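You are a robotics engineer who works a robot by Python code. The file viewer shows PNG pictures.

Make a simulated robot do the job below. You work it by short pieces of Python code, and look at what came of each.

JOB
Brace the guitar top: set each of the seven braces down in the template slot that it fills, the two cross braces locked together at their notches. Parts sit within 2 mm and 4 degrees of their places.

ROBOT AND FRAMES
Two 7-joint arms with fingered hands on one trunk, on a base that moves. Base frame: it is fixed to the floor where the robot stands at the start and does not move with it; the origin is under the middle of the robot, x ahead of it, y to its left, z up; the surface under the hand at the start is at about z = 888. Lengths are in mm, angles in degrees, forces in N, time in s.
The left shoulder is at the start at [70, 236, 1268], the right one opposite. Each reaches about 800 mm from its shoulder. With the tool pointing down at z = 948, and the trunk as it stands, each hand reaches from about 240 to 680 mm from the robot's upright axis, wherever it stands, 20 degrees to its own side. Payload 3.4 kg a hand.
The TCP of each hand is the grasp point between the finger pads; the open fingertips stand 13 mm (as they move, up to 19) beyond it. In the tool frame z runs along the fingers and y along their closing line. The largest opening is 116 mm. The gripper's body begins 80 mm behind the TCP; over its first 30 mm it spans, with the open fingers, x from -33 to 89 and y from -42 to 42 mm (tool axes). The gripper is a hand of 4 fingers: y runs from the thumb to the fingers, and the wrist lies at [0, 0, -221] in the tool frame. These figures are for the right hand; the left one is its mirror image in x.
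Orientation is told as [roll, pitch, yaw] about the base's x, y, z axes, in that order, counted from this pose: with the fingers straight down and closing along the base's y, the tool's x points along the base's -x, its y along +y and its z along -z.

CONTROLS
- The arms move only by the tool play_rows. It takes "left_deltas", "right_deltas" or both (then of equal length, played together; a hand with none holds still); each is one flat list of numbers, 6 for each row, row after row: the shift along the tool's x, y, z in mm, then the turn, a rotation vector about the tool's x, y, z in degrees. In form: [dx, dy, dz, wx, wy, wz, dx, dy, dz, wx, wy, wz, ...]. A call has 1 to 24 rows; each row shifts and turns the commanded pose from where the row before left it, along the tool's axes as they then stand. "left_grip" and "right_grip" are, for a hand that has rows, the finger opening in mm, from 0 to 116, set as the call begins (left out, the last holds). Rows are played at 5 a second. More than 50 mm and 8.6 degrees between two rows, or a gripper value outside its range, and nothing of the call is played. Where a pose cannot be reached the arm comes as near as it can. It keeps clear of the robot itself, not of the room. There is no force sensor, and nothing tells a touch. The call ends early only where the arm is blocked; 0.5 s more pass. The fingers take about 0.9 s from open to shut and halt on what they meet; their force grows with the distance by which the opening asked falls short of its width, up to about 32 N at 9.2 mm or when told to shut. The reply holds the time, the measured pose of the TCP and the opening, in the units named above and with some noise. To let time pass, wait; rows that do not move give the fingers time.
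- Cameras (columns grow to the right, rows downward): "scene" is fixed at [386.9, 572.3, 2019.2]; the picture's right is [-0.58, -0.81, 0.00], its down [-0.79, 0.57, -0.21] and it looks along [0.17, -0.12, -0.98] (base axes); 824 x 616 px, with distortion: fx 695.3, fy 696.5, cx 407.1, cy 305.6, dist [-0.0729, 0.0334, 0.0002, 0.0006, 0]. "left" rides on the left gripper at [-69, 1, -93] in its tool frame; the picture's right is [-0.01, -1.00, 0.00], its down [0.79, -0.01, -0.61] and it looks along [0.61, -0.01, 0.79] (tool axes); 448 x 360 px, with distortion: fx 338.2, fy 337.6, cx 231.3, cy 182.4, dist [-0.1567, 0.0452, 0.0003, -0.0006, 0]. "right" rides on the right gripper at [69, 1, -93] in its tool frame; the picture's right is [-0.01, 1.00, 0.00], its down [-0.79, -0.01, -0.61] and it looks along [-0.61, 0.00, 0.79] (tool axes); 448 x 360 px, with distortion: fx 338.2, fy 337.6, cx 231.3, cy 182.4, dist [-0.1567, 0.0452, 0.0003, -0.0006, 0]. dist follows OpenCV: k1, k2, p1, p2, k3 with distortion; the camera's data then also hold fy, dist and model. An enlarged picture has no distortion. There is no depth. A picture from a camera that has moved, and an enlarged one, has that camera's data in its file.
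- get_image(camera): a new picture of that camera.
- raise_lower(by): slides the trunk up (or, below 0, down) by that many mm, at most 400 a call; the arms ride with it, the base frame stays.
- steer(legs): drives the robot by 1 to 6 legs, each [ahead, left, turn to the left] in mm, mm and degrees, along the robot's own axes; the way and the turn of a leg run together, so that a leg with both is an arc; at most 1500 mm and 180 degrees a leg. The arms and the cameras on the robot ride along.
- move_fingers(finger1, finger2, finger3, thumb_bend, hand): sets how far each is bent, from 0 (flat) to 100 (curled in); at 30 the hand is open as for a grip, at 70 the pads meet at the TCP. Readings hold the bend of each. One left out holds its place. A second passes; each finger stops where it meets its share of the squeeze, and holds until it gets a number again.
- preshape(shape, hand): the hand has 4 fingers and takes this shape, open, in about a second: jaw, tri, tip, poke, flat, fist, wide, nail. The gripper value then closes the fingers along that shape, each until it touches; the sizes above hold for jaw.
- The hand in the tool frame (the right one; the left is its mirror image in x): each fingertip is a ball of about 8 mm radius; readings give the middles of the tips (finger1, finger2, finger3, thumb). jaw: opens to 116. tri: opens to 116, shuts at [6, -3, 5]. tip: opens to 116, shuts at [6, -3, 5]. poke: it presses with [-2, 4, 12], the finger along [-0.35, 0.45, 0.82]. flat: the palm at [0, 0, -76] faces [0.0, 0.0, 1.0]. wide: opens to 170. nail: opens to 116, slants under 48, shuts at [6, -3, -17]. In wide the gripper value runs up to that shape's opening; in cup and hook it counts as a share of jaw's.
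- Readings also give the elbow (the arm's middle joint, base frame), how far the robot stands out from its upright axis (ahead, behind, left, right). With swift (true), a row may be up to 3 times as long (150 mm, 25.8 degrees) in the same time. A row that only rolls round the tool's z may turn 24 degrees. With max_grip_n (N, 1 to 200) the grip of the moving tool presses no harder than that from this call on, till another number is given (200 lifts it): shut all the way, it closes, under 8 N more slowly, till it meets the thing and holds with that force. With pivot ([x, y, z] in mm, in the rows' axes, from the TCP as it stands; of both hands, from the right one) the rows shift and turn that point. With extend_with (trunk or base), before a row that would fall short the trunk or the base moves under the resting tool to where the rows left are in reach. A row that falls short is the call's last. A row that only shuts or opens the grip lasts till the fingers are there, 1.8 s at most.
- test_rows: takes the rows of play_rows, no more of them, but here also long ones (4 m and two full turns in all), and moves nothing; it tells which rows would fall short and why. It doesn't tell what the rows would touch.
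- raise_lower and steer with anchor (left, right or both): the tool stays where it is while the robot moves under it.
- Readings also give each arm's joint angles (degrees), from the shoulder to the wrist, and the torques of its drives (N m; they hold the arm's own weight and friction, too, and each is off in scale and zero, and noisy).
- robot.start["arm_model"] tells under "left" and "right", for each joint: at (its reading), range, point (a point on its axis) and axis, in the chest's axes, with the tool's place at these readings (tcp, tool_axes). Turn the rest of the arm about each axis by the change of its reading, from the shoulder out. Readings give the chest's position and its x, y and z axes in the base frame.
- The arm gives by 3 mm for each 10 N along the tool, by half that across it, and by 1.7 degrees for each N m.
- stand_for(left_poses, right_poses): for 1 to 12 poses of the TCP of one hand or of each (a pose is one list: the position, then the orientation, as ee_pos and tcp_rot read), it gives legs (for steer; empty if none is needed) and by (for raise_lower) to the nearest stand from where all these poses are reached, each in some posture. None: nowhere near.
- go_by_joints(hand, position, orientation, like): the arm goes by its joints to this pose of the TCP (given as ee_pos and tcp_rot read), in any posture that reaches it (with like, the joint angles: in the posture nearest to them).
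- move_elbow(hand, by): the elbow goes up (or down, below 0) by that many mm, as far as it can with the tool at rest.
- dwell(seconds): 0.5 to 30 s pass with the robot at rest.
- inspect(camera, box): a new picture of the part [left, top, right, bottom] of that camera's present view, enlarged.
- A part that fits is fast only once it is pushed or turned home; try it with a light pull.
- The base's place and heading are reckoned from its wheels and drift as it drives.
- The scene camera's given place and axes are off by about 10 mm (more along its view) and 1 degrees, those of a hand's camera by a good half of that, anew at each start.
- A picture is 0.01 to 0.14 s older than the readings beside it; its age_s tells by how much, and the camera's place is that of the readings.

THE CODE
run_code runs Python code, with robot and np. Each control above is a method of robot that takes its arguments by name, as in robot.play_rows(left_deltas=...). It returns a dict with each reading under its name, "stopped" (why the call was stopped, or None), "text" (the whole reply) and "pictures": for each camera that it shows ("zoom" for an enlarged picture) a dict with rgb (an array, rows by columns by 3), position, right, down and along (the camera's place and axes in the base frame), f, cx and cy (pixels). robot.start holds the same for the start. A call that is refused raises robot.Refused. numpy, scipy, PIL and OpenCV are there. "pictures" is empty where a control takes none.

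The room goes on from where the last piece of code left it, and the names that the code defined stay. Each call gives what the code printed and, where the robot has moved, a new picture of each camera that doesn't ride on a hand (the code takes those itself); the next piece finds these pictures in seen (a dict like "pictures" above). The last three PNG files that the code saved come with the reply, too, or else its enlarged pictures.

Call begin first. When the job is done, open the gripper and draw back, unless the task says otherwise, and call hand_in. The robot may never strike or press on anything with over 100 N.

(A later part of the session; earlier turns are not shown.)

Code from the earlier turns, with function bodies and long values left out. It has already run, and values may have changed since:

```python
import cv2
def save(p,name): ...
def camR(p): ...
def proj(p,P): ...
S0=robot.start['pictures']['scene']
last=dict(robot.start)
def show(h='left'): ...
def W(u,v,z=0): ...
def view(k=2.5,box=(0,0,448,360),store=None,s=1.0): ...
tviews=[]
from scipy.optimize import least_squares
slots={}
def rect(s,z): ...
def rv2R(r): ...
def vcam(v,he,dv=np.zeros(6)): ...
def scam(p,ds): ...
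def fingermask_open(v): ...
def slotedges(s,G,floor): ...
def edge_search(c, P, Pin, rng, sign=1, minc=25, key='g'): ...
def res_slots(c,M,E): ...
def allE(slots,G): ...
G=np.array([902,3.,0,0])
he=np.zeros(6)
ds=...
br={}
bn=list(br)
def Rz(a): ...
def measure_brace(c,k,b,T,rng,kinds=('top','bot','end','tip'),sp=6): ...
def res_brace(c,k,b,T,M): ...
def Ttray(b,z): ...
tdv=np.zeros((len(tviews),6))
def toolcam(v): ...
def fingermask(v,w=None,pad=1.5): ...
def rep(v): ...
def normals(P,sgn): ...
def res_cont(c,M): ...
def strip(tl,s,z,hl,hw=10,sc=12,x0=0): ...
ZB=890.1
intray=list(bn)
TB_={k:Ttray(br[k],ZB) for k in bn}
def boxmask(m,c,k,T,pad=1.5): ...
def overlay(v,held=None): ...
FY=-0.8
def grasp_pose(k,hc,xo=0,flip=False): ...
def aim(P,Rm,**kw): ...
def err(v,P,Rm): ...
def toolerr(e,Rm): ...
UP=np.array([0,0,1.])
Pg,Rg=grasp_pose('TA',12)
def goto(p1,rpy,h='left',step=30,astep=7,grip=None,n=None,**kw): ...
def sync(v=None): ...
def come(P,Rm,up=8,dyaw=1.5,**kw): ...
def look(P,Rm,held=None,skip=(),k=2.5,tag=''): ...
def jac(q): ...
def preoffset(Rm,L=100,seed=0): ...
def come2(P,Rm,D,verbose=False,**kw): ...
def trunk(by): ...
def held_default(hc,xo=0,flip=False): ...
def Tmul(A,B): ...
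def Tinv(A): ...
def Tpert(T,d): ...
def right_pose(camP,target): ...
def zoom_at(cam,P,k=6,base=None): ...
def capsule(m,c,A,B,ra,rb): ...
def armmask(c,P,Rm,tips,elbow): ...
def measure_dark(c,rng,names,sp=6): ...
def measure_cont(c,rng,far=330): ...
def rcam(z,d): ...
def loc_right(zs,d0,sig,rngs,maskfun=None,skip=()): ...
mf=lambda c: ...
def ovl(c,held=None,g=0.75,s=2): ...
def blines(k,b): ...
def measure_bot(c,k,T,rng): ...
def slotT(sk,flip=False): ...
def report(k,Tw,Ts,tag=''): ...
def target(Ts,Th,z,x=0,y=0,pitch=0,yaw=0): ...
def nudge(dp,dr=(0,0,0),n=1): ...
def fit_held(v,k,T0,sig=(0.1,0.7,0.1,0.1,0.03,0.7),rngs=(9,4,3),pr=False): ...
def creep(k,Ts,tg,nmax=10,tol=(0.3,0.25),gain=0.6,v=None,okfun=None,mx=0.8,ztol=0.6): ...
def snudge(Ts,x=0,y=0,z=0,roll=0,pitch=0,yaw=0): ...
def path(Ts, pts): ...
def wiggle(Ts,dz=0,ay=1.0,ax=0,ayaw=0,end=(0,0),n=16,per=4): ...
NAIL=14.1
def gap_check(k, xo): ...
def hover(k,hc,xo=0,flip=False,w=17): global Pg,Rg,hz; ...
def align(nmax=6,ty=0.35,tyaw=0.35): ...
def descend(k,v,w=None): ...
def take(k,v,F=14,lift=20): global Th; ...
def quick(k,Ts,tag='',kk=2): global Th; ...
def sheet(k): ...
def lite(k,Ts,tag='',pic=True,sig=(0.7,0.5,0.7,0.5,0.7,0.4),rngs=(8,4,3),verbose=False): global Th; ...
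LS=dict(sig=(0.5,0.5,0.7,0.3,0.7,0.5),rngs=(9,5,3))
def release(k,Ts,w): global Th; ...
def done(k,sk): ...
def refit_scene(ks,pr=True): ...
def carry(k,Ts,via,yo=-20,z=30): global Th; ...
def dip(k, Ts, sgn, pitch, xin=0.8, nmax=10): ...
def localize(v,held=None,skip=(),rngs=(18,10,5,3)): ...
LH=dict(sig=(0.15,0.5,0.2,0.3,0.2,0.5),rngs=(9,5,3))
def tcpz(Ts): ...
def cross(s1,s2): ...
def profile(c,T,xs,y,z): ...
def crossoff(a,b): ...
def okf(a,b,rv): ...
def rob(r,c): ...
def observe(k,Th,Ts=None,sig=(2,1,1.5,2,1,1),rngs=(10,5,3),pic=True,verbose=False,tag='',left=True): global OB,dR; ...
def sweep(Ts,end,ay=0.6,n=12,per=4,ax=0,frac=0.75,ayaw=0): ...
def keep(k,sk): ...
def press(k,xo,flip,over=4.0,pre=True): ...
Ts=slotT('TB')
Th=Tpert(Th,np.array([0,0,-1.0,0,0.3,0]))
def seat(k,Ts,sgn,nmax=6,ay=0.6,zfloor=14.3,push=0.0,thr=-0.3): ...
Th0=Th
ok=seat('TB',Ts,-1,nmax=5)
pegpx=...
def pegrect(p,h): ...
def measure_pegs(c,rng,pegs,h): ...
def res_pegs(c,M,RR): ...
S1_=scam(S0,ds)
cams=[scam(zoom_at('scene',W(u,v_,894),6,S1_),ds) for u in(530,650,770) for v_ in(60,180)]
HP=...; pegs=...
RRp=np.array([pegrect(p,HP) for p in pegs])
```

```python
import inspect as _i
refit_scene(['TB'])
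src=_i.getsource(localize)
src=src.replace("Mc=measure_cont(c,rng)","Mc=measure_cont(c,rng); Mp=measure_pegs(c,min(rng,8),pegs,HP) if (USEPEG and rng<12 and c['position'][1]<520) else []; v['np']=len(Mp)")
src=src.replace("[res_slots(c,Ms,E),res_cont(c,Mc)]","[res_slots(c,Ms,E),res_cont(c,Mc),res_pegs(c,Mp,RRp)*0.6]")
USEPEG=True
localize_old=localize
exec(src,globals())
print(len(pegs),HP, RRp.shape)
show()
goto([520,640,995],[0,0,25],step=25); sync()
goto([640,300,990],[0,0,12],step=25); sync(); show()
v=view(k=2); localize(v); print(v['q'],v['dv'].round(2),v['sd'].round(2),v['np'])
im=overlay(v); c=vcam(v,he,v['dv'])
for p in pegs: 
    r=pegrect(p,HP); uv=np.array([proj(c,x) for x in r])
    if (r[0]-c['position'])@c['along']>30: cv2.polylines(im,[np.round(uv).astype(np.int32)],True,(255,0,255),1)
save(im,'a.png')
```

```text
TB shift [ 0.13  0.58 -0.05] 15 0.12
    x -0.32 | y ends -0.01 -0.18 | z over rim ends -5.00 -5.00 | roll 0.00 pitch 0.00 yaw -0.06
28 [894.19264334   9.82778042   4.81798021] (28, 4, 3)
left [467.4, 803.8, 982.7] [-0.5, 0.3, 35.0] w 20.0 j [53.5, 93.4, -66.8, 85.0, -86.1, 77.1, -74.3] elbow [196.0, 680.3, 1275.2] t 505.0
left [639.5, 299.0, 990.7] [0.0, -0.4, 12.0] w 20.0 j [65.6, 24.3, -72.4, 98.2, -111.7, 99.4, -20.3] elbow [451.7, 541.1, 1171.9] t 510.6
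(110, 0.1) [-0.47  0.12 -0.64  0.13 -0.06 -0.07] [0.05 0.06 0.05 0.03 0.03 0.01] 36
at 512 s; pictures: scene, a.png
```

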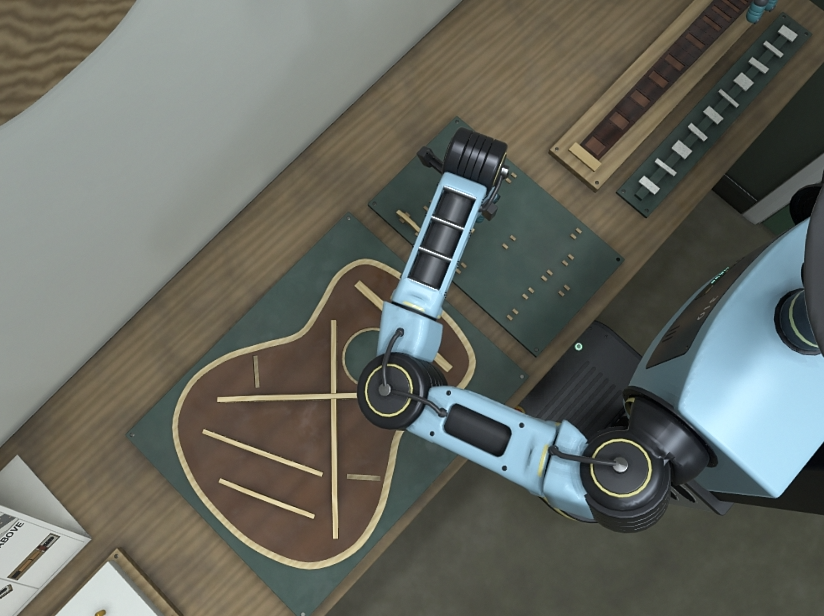

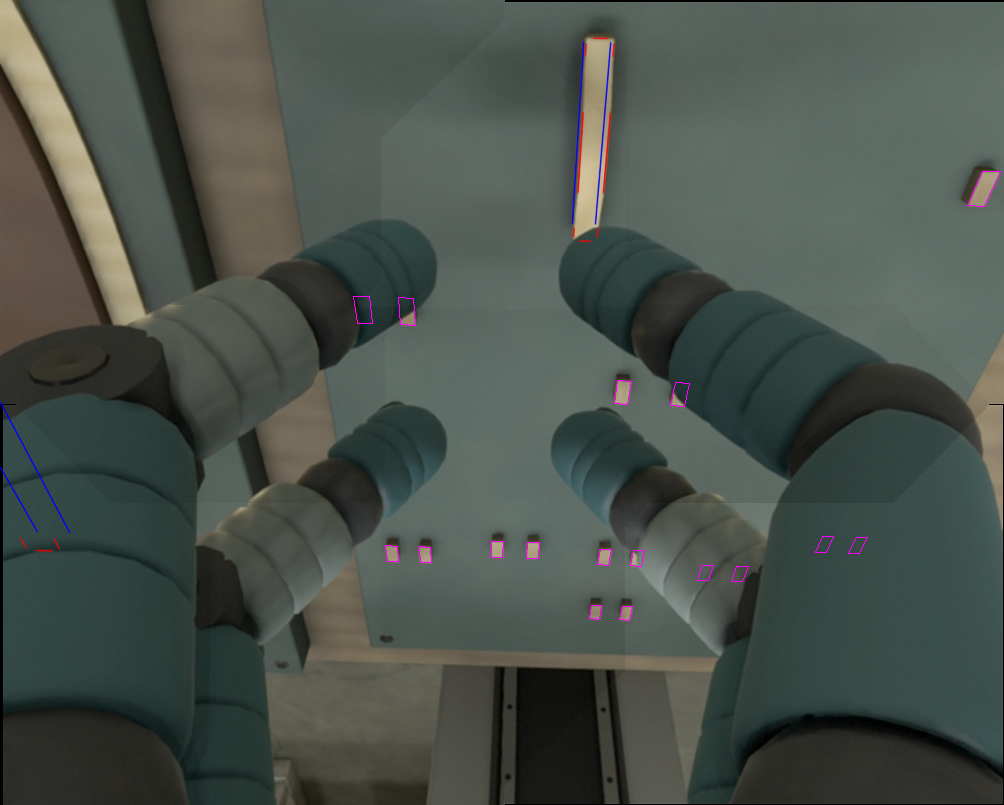

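```python
def hover2(k,hc,bx=0,flip=False,w=17,phi=2.0):
    global Pg,Rg,hz
    T=TB_[k]; Rb_=T[0]@Rz(180 if flip else 0)
    Rg=Rb_@rv2R(np.array([0,phi,0.]))@np.diag([-1.,1,-1]); Pg=T[1]+T[0]@[bx,0,hc]-Rg@[-19,FY,4.2]
    hz=ZB+br[k][5]+NAIL+4-Pg[2]
    print('Pg',Pg.round(2),'hz',hz,'old',grasp_pose(k,hc,-19,flip)[0].round(2))
    goto(np.r_[Pg[:2],985],Rg,grip=w,step=25); sync(); goto(Pg+UP*(hz+12),Rg,step=15); sync(); goto(Pg+UP*hz,Rg,step=4)
    return align()
v=hover2('S1',10.4); save(overlay(v),'a.png'); show()
```

```text
Pg [638.49 278.   905.36] hz 15.945011782744814 old [638.33 277.97 904.7 ]
0 err(tool) [-0.5   0.59 -0.02  0.07 -0.1   0.18] (93, 0.19) dv [-0.9  -0.61 -0.02  0.06  0.   -0.09] sd [0.03 0.02 0.1 ]
1 err(tool) [-0.14 -0.36  0.51 -0.04 -0.05 -0.32] (92, 0.21) dv [-1.06 -0.24 -0.25  0.04 -0.02 -0.13] sd [0.04 0.02 0.12]
2 err(tool) [ 0.2   0.14  0.09 -0.08  0.02  0.18] (92, 0.19) dv [-0.04  0.54 -0.5   0.05 -0.06 -0.17] sd [0.04 0.02 0.12]
left [638.5, 276.5, 921.8] [0.0, 2.1, 12.2] w 16.7 j [61.0, 19.5, -77.5, 89.8, -115.4, 92.5, -21.9] elbow [450.5, 517.2, 1148.7] t 519.6
at 520 s; pictures: scene, a.png
```

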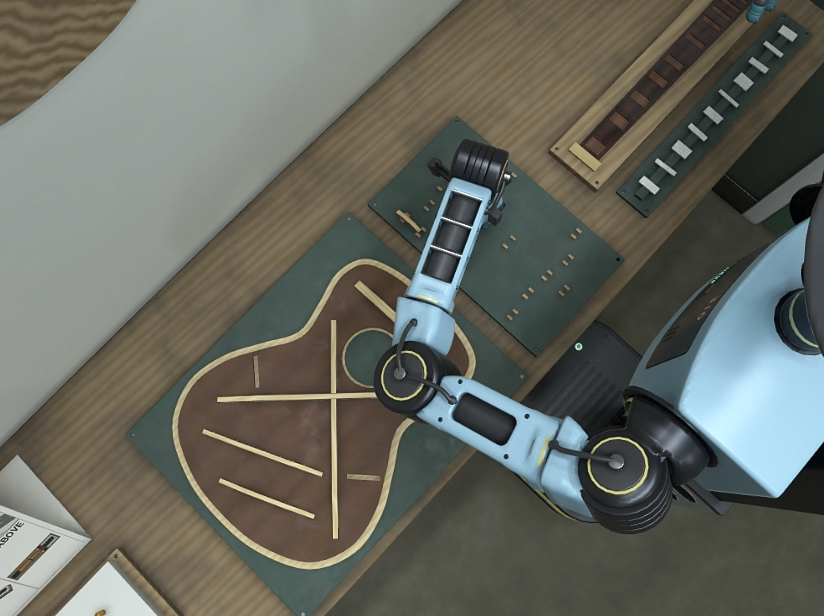

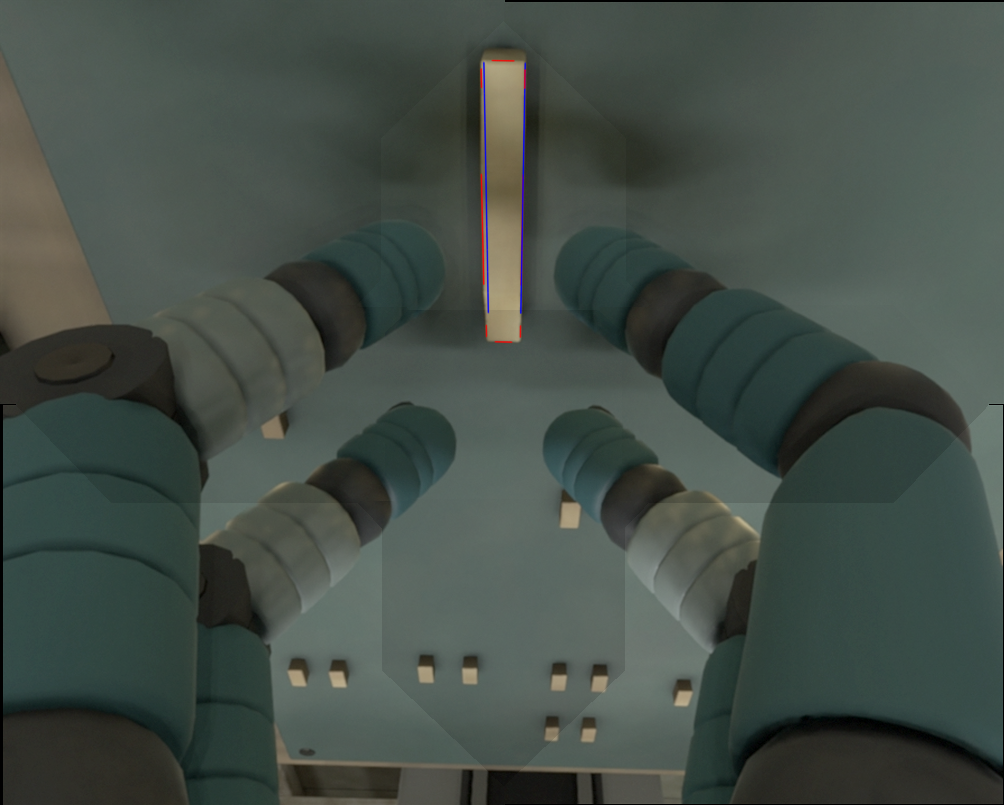

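```python
v=descend('S1',v,w=13); save(overlay(v),'a.png'); show(); print(last['left_fingertips'],last['left_bend'])
T_=Tmul(Tinv(TB_['S1']),(v['R'],v['P'])); print('ball in brace',(T_[0]@[-19,FY,4.2]+T_[1]).round(2))
```

```text
down err(tool) [ 0.07  0.44 -0.37 -0.07  0.01  0.17] (94, 0.17) dv [ 0.62  0.   -0.21  0.05 -0.08 -0.11] sd [0.04 0.01 0.1 ]
left [638.3, 277.7, 906.8] [0.0, 2.1, 12.2] w 12.4 j [61.4, 19.6, -77.9, 89.8, -115.0, 92.2, -21.8] elbow [453.4, 518.4, 1135.6] t 522.8
[[-18.8, 14.6, 5.3], [19.7, 14.0, 4.9], [18.9, -14.4, 5.2], [-19.1, -15.2, 5.6]] [65.0, 66.0, 66.0, 66.0]
ball in brace [-0.06  0.39 10.76]
at 523 s; pictures: scene, a.png
```

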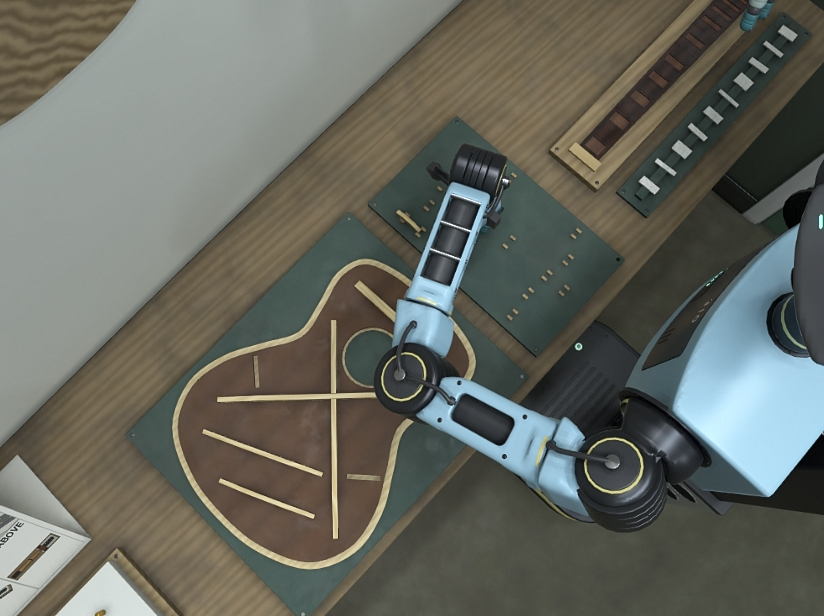

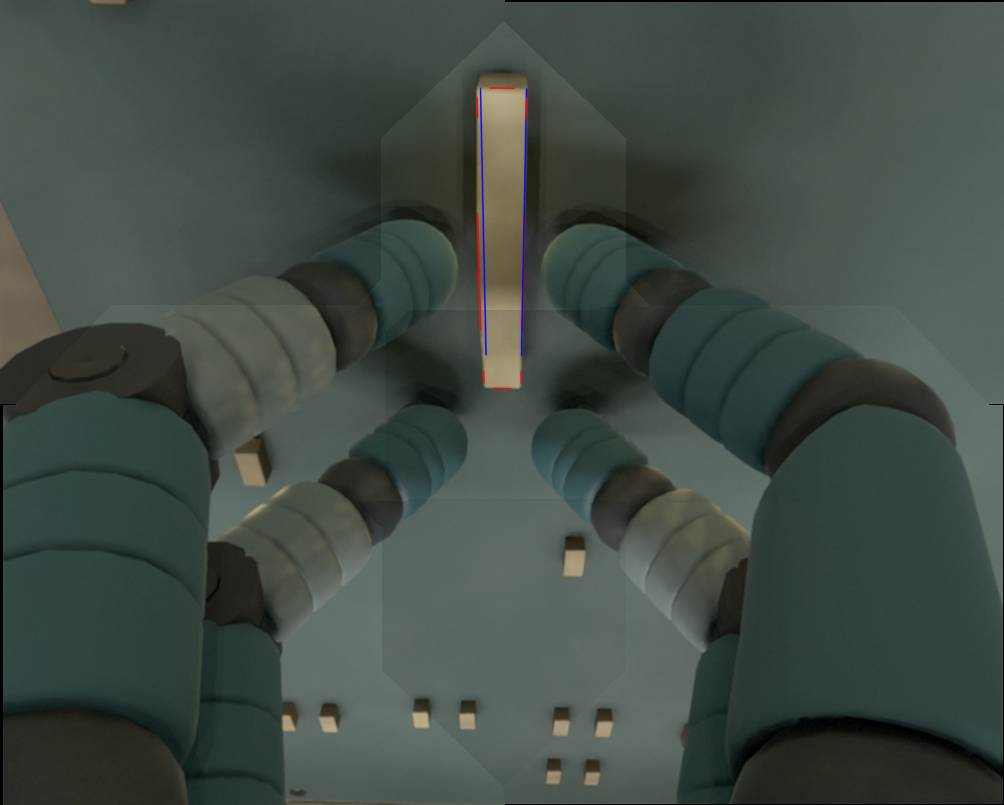

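```python
trunk(-0.5); v=look(Pg,Rg,k=2,tag='down2')
T_=Tmul(Tinv(TB_['S1']),(v['R'],v['P'])); print('ball in brace',(T_[0]@[-19,FY,4.2]+T_[1]).round(2))
TB_save=dict(TB_)
v=take('S1',v,F=8,lift=20); show()
print('ball in held brace',(Tinv(Th)[0]@[-19,FY,4.2]+Tinv(Th)[1]).round(2))
```

```text
down2 err(tool) [ 0.11  0.44 -0.36 -0.07  0.01  0.17] (94, 0.17) dv [ 0.63 -0.   -0.22  0.04 -0.08 -0.11] sd [0.04 0.01 0.1 ]
ball in brace [-0.1   0.39 10.76]
closed 0.1 [[-18.9, 10.2, 4.4], [19.1, 5.1, 4.2], [19.1, -6.2, 3.5], [-19.3, -7.9, 4.6]] [69.0, 71.0, 71.0, 70.0]
held d [ 0.63  1.    1.41 -0.17 -1.49 -0.46] [(('top', -1), 1), (('end', -1), 1), (('tip', -1, -1), 3), (('tip', -1, 1), 3), (('top', 1), 3), (('end', 1), 1), (('tip', 1, -1), 2), (('tip', 1, 1), 3)] (17, 0.31)
0.1 [-20.05  -0.2   13.52] [-780.0, 160.0]
left [638.0, 276.2, 925.6] [0.0, 2.1, 12.2] w 0.1 j [61.7, 19.7, -77.5, 90.3, -114.7, 92.8, -21.6] elbow [453.0, 514.5, 1149.6] t 528.3
ball in held brace [-0.48 -0.64  9.36]
at 528 s; pictures: scene, a.png
```

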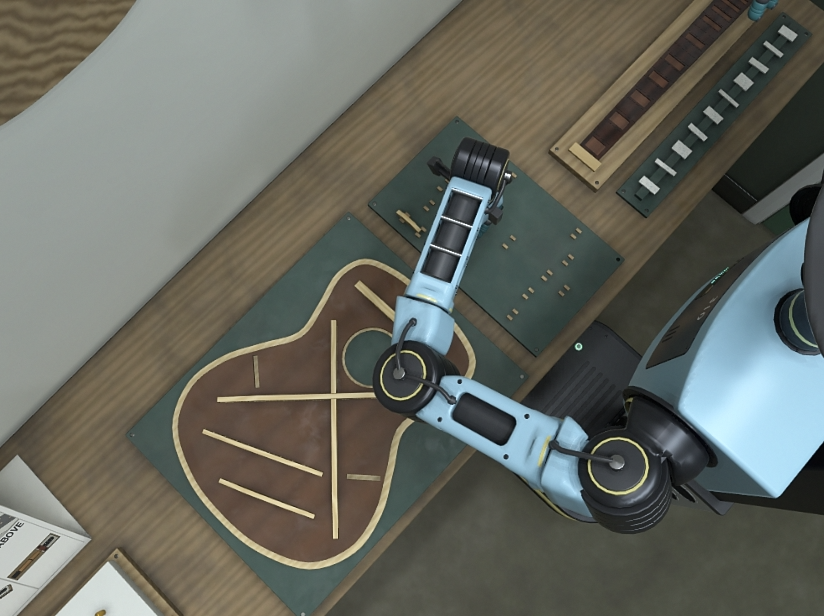

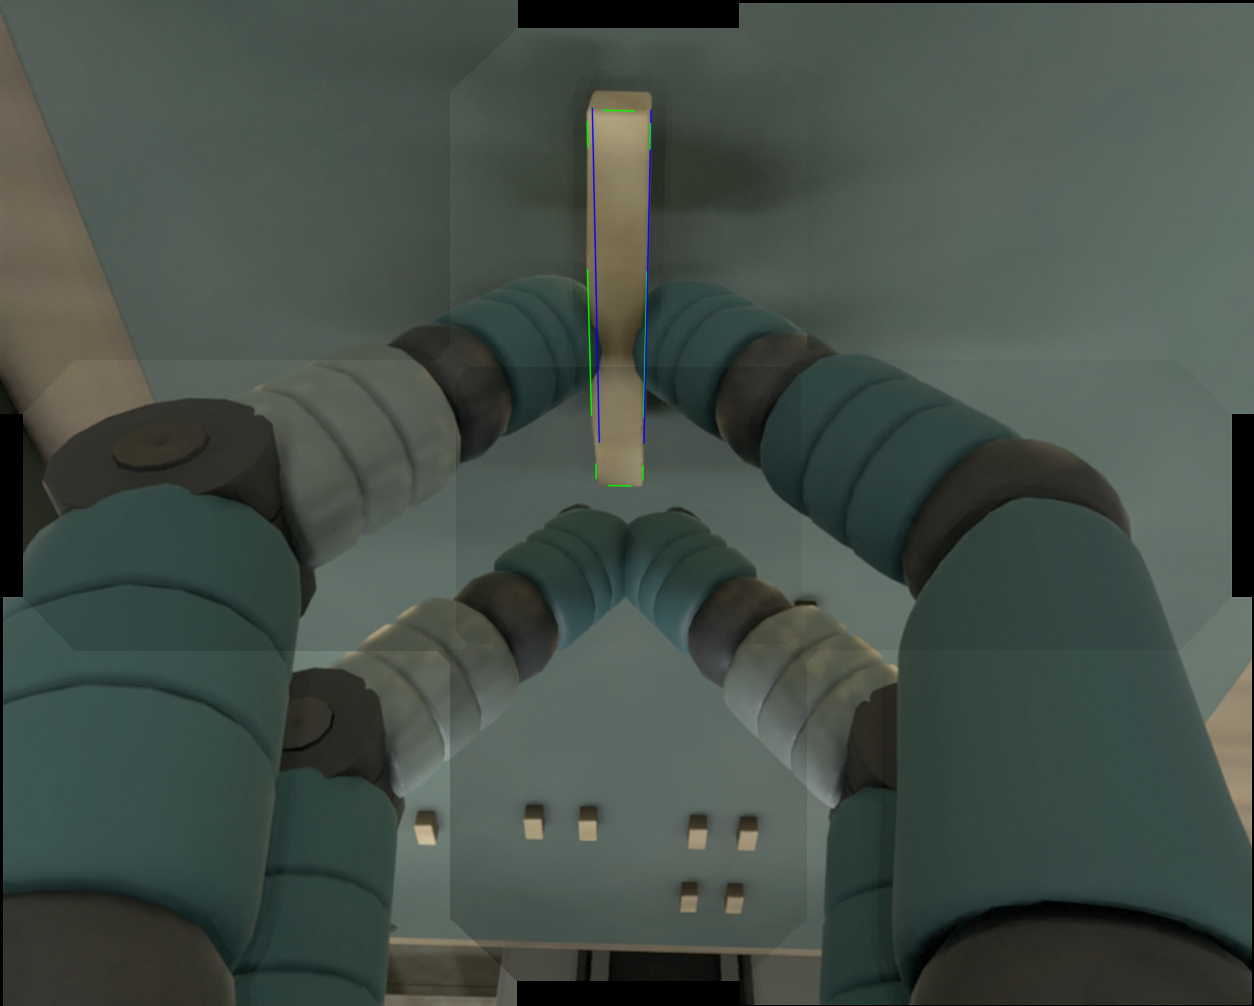

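```python
Ts=slotT('SN')
Th=(Th[0],Th[1]+[0,0,1.0])
v=carry('S1',Ts,via=[([520,480,990],[0,0,30])],yo=-15,z=25); show()
print('ball in held brace',(Tinv(Th)[0]@[-19,FY,4.2]+Tinv(Th)[1]).round(2))
```

```text
left [406.5, 636.6, 943.9] [0.4, 3.5, 51.8] w 0.1 j [44.4, 107.1, -72.9, 125.3, -92.3, 62.8, -29.0] elbow [152.2, 664.4, 1315.5] t 536.7
held d [-0.39  0.05  0.18  0.02 -0.09 -0.01] [(('top', -1), 1), (('end', -1), 3), (('tip', -1, -1), 3), (('tip', -1, 1), 3), (('top', 1), 2), (('tip', 1, -1), 3), (('tip', 1, 1), 3)] (18, 0.35)
 left (29, 0.09) [0.16 0.15 0.3 ] adj [0. 0. 0.] right (1288, 0.11) | moved in hand [ 0.39 -0.05  0.86  0.16 -0.89  0.  ] w 0.1 rms 0.45
   L [(('top', -1), 1, -0.12), (('end', -1), 3, -0.04), (('tip', -1, -1), 3, -0.18), (('tip', -1, 1), 3, -0.37), (('top', 1), 2, 0.16), (('tip', 1, -1), 3, 0.18), (('tip', 1, 1), 3, 0.27)]
    []
    []
    x 1.91 | y ends -14.94 -14.90 | z over rim ends 23.17 24.07 | roll 0.28 pitch -0.97 yaw 0.05
    tcp over rim 38.29 in hand [-19.99  -0.19  13.47]
left [406.7, 636.3, 944.3] [0.4, 3.5, 51.8] w 0.1 j [44.4, 107.1, -72.8, 125.3, -92.3, 62.9, -28.9] elbow [152.2, 664.4, 1315.5] t 538.3
ball in held brace [-0.26 -0.62  9.32]
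at 538 s; pictures: scene, a.png, b.png
```

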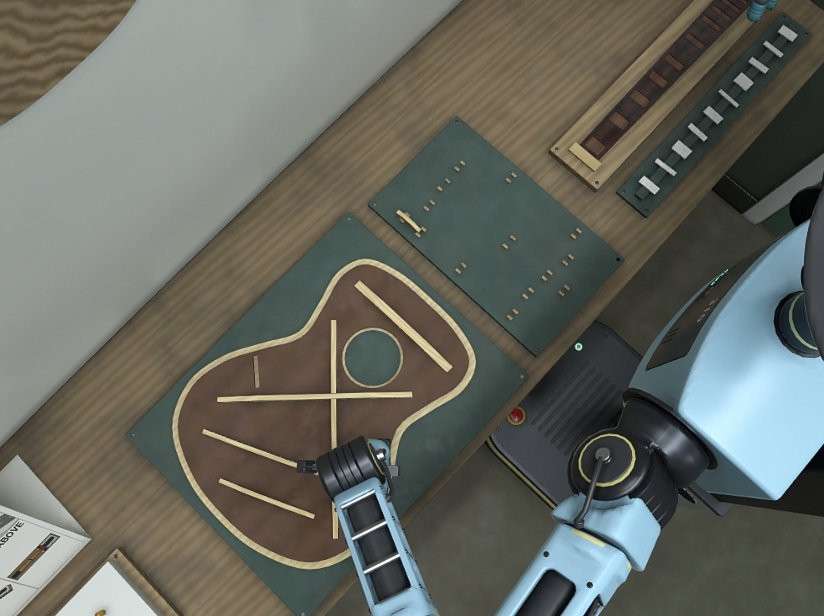

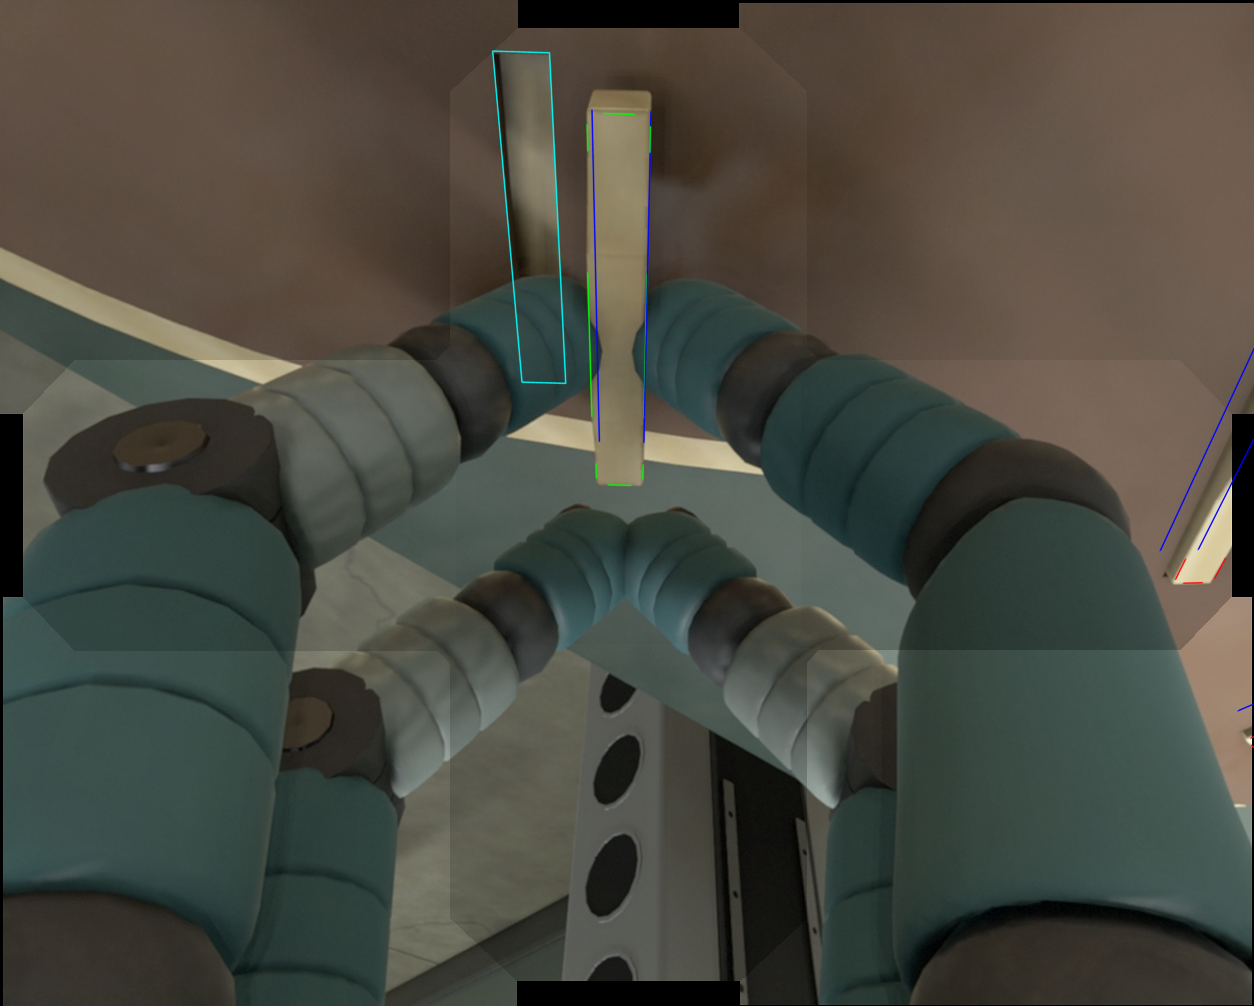

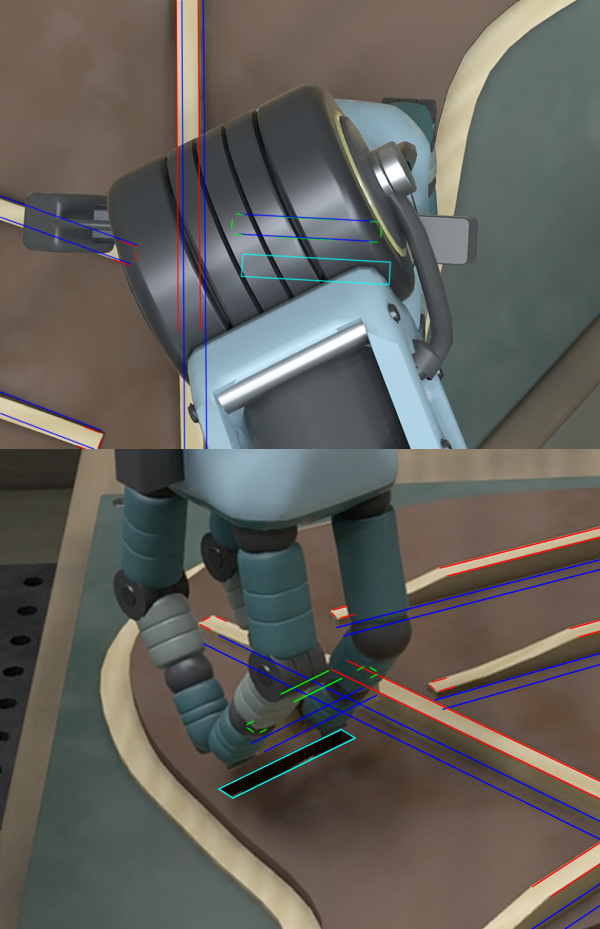

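```python
Rtb=rv2R(np.array([0,2.0,0]))@np.diag([-1.,1,-1]); Th_pre=Tinv((Rtb,np.array([-0.1,-0.6,10.76])-Rtb@[-19,FY,4.2]))
v=OB['v']; T2=fit_held(v,'S1',Th_pre,sig=(0.1,1,0.05,0.3,0.05,1.0),pr=True); print(Th_pre[1],T2[1])
c=toolcam(v); c['mask']=fingermask(v,pad=0.5); M=measure_brace(c,'S1',br['S1'],T2,6,kinds=('top','end','tip'),sp=2); print([(m[0],len(m[1]),np.round(res_brace(c,'S1',br['S1'],T2,[m]),2)) for m in M])
im=overlay(v,('S1',T2)); save(cv2.resize(im[30:540,440:800],None,fx=2,fy=2,interpolation=cv2.INTER_CUBIC),'a.png')
```

```text
held d [ 0.    0.09  0.01  0.02 -0.   -0.2 ] [(('top', -1), 2), (('end', -1), 3), (('tip', -1, -1), 3), (('tip', -1, 1), 3), (('top', 1), 2), (('tip', 1, -1), 3), (('tip', 1, 1), 3)] (19, 0.35)
[-19.47545767  -0.2         14.94995535] [-19.47662077  -0.10711297  14.93947957]
[(('top', -1), 2, array([0.06, 1.17])), (('end', -1), 3, array([-0.13,  0.1 ,  0.03])), (('tip', -1, -1), 3, array([ 0.32, -0.01, -1.1 ])), (('tip', -1, 1), 3, array([-1.09, -1.35, -0.89])), (('top', 1), 2, array([-0.05, -1.11])), (('tip', 1, -1), 3, array([ 0.37,  0.16, -0.09])), (('tip', 1, 1), 3, array([0.94, 1.01, 1.28]))]
at 538 s; pictures: a.png
```

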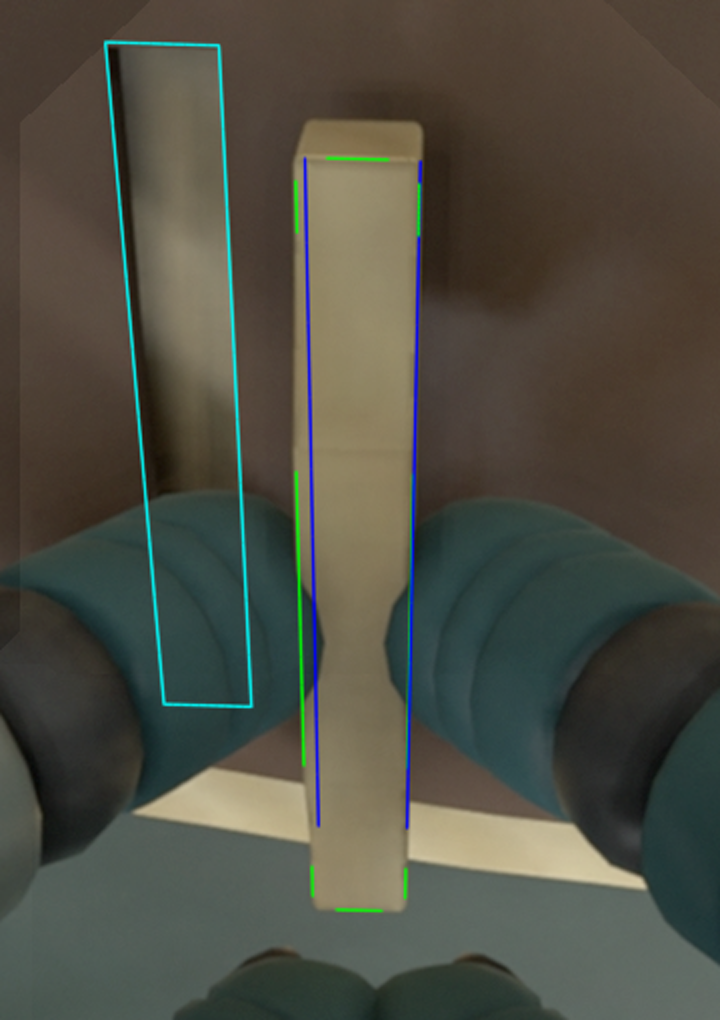

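```python
Th=T2
def measure_near(c,sk,rng,e_near=1):
    # floor edges of the slot's sides close to the end next to the camera
    s=slots[sk]; top=slotedges(s,G,False); fl=slotedges(s,G,True); M=[]
    for e in(0,2):
        A,B=top[e],top[(e+1)%4]; t=(B-A)/np.linalg.norm(B-A); nin=np.array([-t[1],t[0],0]); wall=(c['position']-A)@nin>0
        if wall: A,B=fl[e],fl[(e+1)%4]
        if np.linalg.norm(B-c['position'])<np.linalg.norm(A-c['position']): A,B=B,A
        t=(B-A)/np.linalg.norm(B-A); P=A+t*np.arange(1.8,9,0.7)[:,None]
        uv=edge_search(c,P,P+nin,rng,minc=12); uv=uv[~np.isnan(uv[:,0])]
        if len(uv): M.append((sk,e,wall,np.c_[(uv[:,0]-c['cx'])/c['f'],(uv[:,1]-c['cy'])/c['f'],np.ones(len(uv))]))
    return M
src2=src.replace("if freeslots and near else []","if freeslots and near else []\n        Ms=Ms+(measure_near(c,NEAR,min(rng,6)) if NEAR else []); v['Ms']=Ms")
NEAR='SN'; exec(src2,globals())
def q2(k,tag='',kk=2.5,pic=True):
    global Th
    v=view(k=kk,s=0.5); Th=fit_held(v,k,Th,sig=(0.03,0.5,0.01,0.05,0.02,0.7)); localize(v,(k,Th),skip=(k,)); sync(v); Tw=Tmul((v['R'],v['P']),Th); v['Tw']=Tw
    v['rp']=report(k,Tw,Ts,'%s %s sd%s dv%s hd%s%s'%(tag,v['q'],v['sd'][:3].round(2),v['dv'][:3].round(2),v['hd'][[0,1,5]].round(2),v['hq']))
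    c=vcam(v,he,v['dv']); print('     slot edges',[(m[1],len(m[3]),round(float(np.median(res_slots(c,[m],allE(slots,G)))),1)) for m in v['Ms']], 'nail over rim %.2f'%(Tmul(Tinv(Ts),(v['R'],v['P']))[0]@[-19,FY,14.1]+Tmul(Tinv(Ts),(v['R'],v['P']))[1])[2])
    if pic:
        im=overlay(v,(k,Th)); raw=(255*(v['rgb']/255.)**0.75).astype(np.uint8); s_=kk/2.5; sl=(slice(0,int(540*s_)),slice(int(490*s_),int(750*s_)))
        save(cv2.resize(np.hstack([im[sl],raw[sl]]),None,fx=2/s_,fy=2/s_,interpolation=cv2.INTER_CUBIC),'a.png')
    return v
P,Rm=target(Ts,Th,z=9,y=-11,pitch=3); goto(P,Rm,step=5); v=q2('S1','side')
P,Rm=target(Ts,Th,z=5,x=-7,pitch=3); goto(P,Rm,step=3); v=q2('S1','back'); save(overlay(v,('S1',Th)),'b.png')
```

```text
side (49, 0.12) sd[0.15 0.15 0.26] dv[0.43 0.64 0.99] hd[-0.    0.01 -0.01](13, 0.97) x -0.10 | y ends -12.62 -12.52 | z over rim ends 10.81 7.74 | roll -0.06 pitch 3.35 yaw 0.12
     slot edges [(0, 8, -0.1), (2, 4, 0.2), (0, 11, -0.1), (2, 11, -0.2)] nail over rim 10.15
back (19, 0.08) sd[0.16 0.23 0.33] dv[-0.76  0.76 -0.08] hd[0.03 0.02 0.07](21, 0.63) x -7.24 | y ends 0.69 0.50 | z over rim ends 6.47 3.81 | roll -0.12 pitch 2.89 yaw -0.20
     slot edges [(0, 8, -0.0)] nail over rim 6.02
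at 542 s; pictures: scene, a.png, b.png
```

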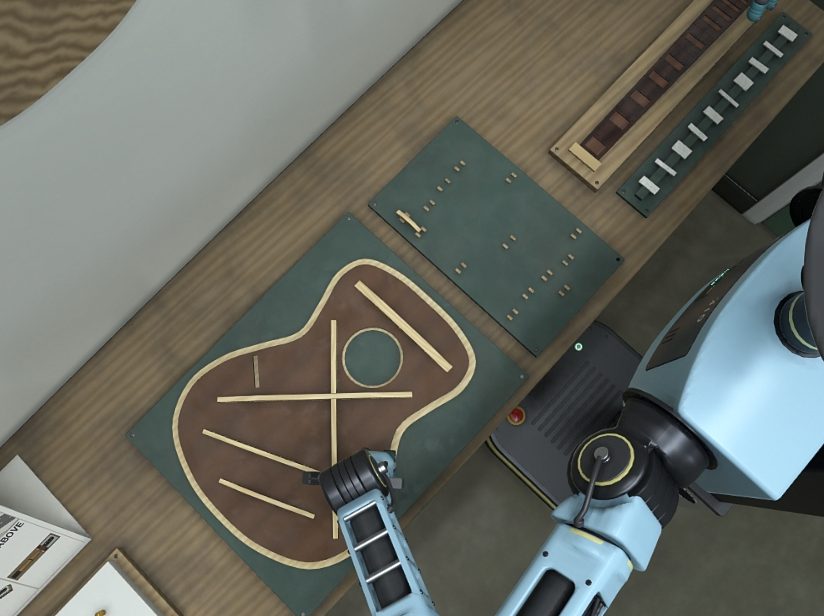

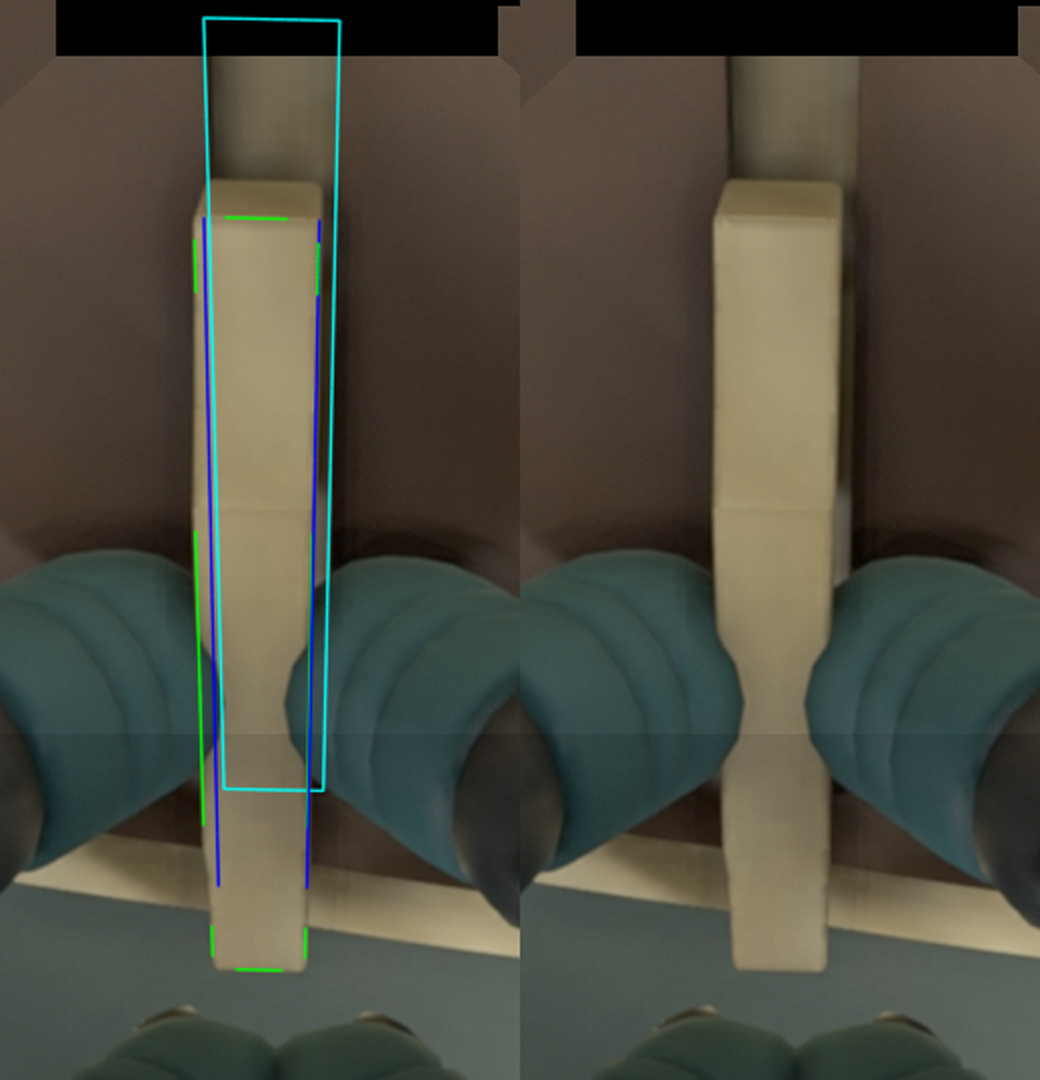

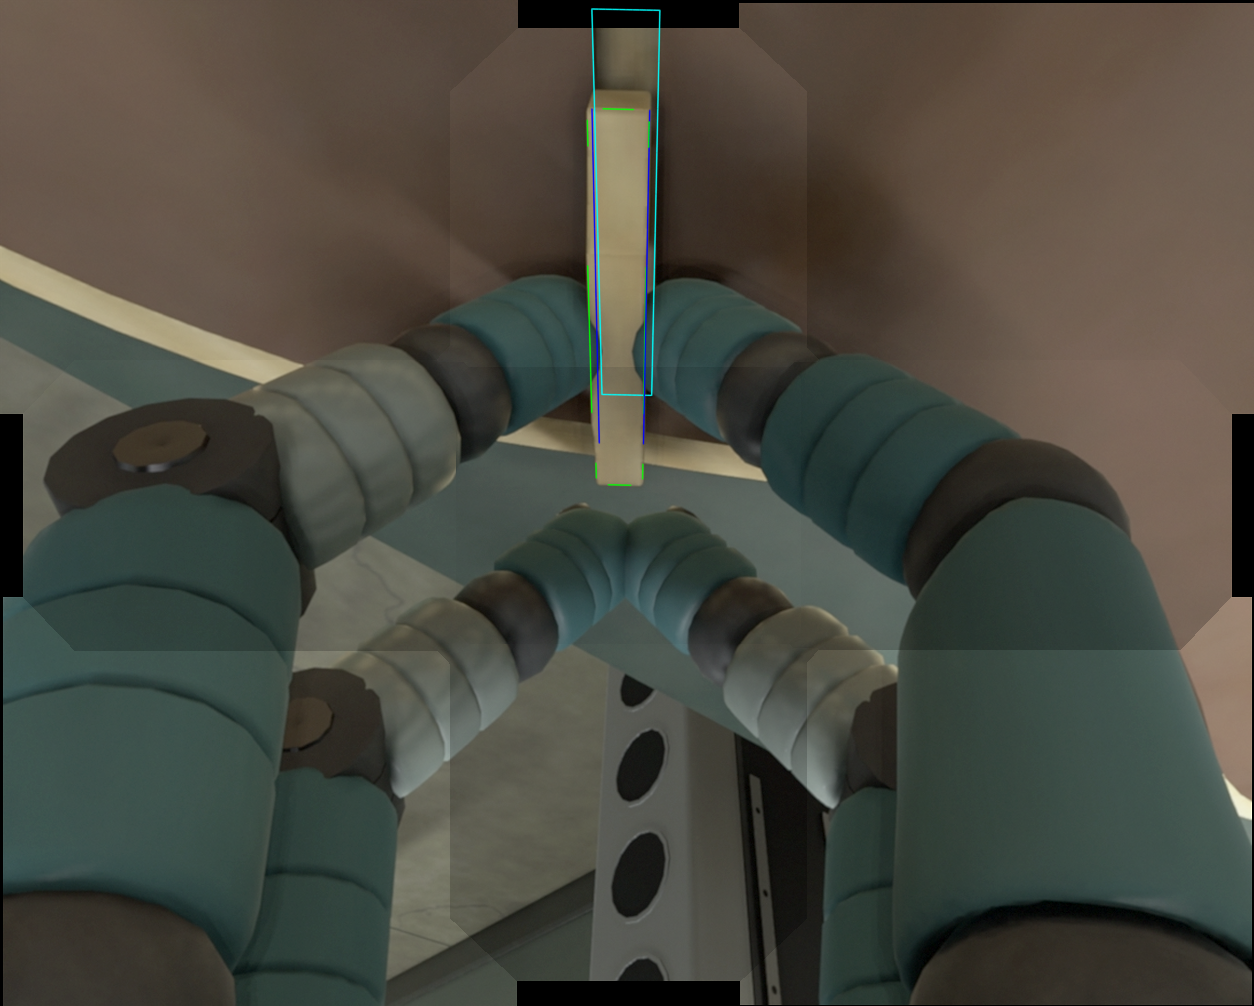

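```python
exec(_i.getsource(measure_near).replace('np.arange(1.8,9,0.7)','np.arange(1.2,9,0.5)'),globals())
def creep2(k,tg,nmax=8,gain=0.6,okf=None,v=None,mx=1.5):
    for i in range(nmax+1):
        if v is None: v=q2(k,'%d'%i)
        a,b,rv=v['rp']
        if okf(a,b,rv): return v,True
        if i==nmax: break
        P,Rm=target(Ts,Th,**tg); e=err(v,P,Rm); nudge(np.clip(-gain*e[:3],-mx,mx),np.clip(-gain*e[3:],-0.35,0.35)); v=None
    return v,False
P,Rm=target(Ts,Th,z=3.2,x=-3,pitch=3); goto(P,Rm,step=1.5)
v,ok=creep2('S1',dict(z=2.4,x=-2.5,pitch=3),okf=lambda a,b,rv: abs(b[1])<0.2 and abs(a[1])<0.3 and -3.5<b[0]<-1.2 and 0.4<b[2]<1.8); print(ok)
```

```text
0 (27, 0.15) sd[0.17 0.21 0.33] dv[1.26 0.96 0.44] hd[ 0.03 -0.03 -0.05](19, 0.81) x -3.07 | y ends -0.38 -0.31 | z over rim ends 5.48 2.74 | roll -0.06 pitch 2.99 yaw 0.08
     slot edges [(0, 4, -0.5), (2, 7, -0.2)] nail over rim 4.99
1 (19, 0.07) sd[0.18 0.25 0.36] dv[ 1.06  1.15 -0.33] hd[ 0.02  0.01 -0.04](17, 0.8) x -3.25 | y ends -0.31 -0.19 | z over rim ends 3.21 0.53 | roll 0.02 pitch 2.93 yaw 0.13
     slot edges [(0, 3, -0.0)] nail over rim 2.75
2 (21, 0.07) sd[0.04 0.04 0.07] dv[1.34 1.69 0.32] hd[ 0.01 -0.01  0.04](18, 0.92) x -2.65 | y ends -0.22 -0.11 | z over rim ends 3.91 1.21 | roll -0.01 pitch 2.94 yaw 0.12
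     slot edges [(1, 1, -0.0), (0, 3, -0.2), (2, 2, -0.4)] nail over rim 3.44
True
at 545 s; pictures: scene, a.png
```

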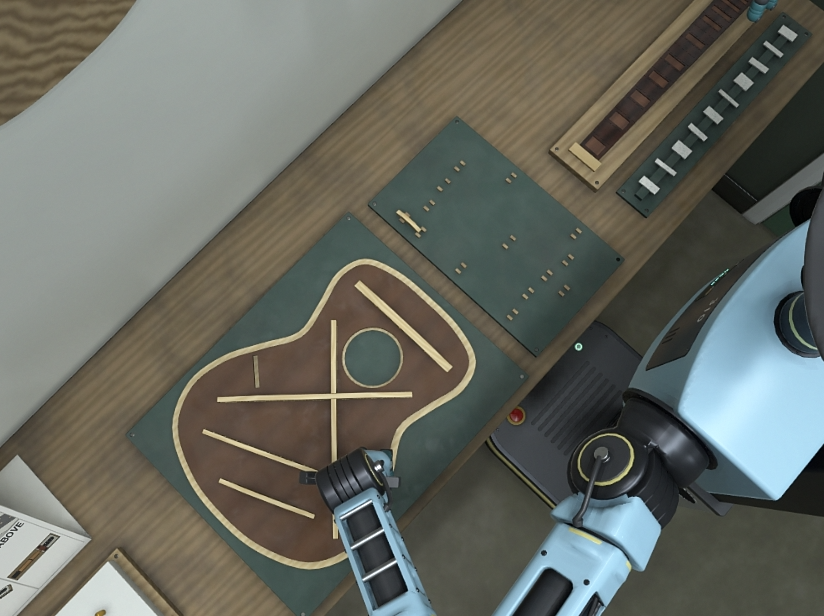

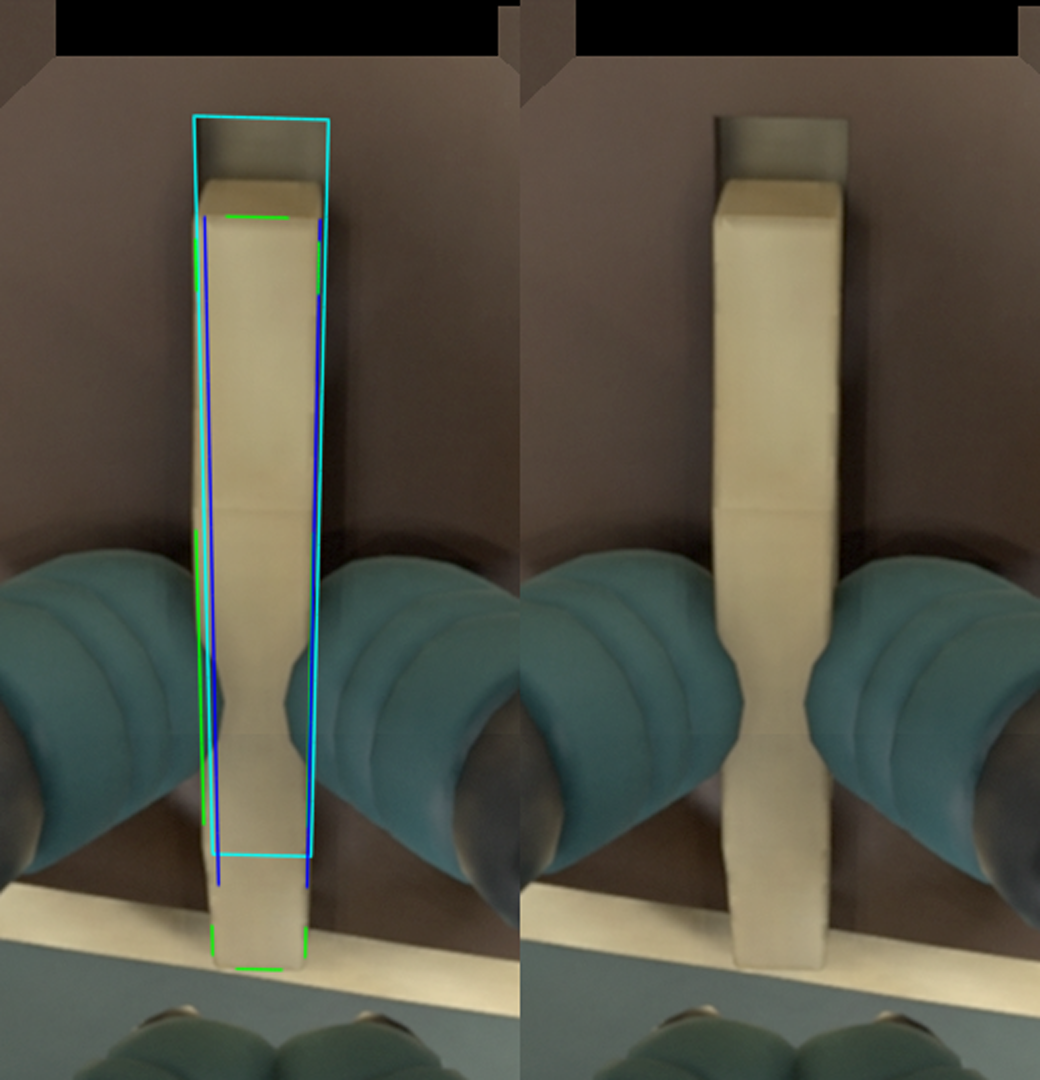

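```python
trunk(-2.6); v=q2('S1','down'); print(last['left_fingertips'])
```

```text
down (22, 0.11) sd[0.17 0.22 0.32] dv[-0.15  1.12  0.64] hd[ 0.01 -0.04 -0.14](19, 0.67) x -2.58 | y ends 0.40 0.42 | z over rim ends 1.71 -0.99 | roll -0.04 pitch 2.94 yaw 0.02
     slot edges [(0, 3, -0.4), (2, 3, -0.4)] nail over rim 1.24
[[-18.9, 10.2, 4.4], [19.1, 5.1, 4.2], [19.1, -6.2, 3.5], [-19.3, -7.9, 4.6]]
at 547 s; pictures: scene, a.png
```

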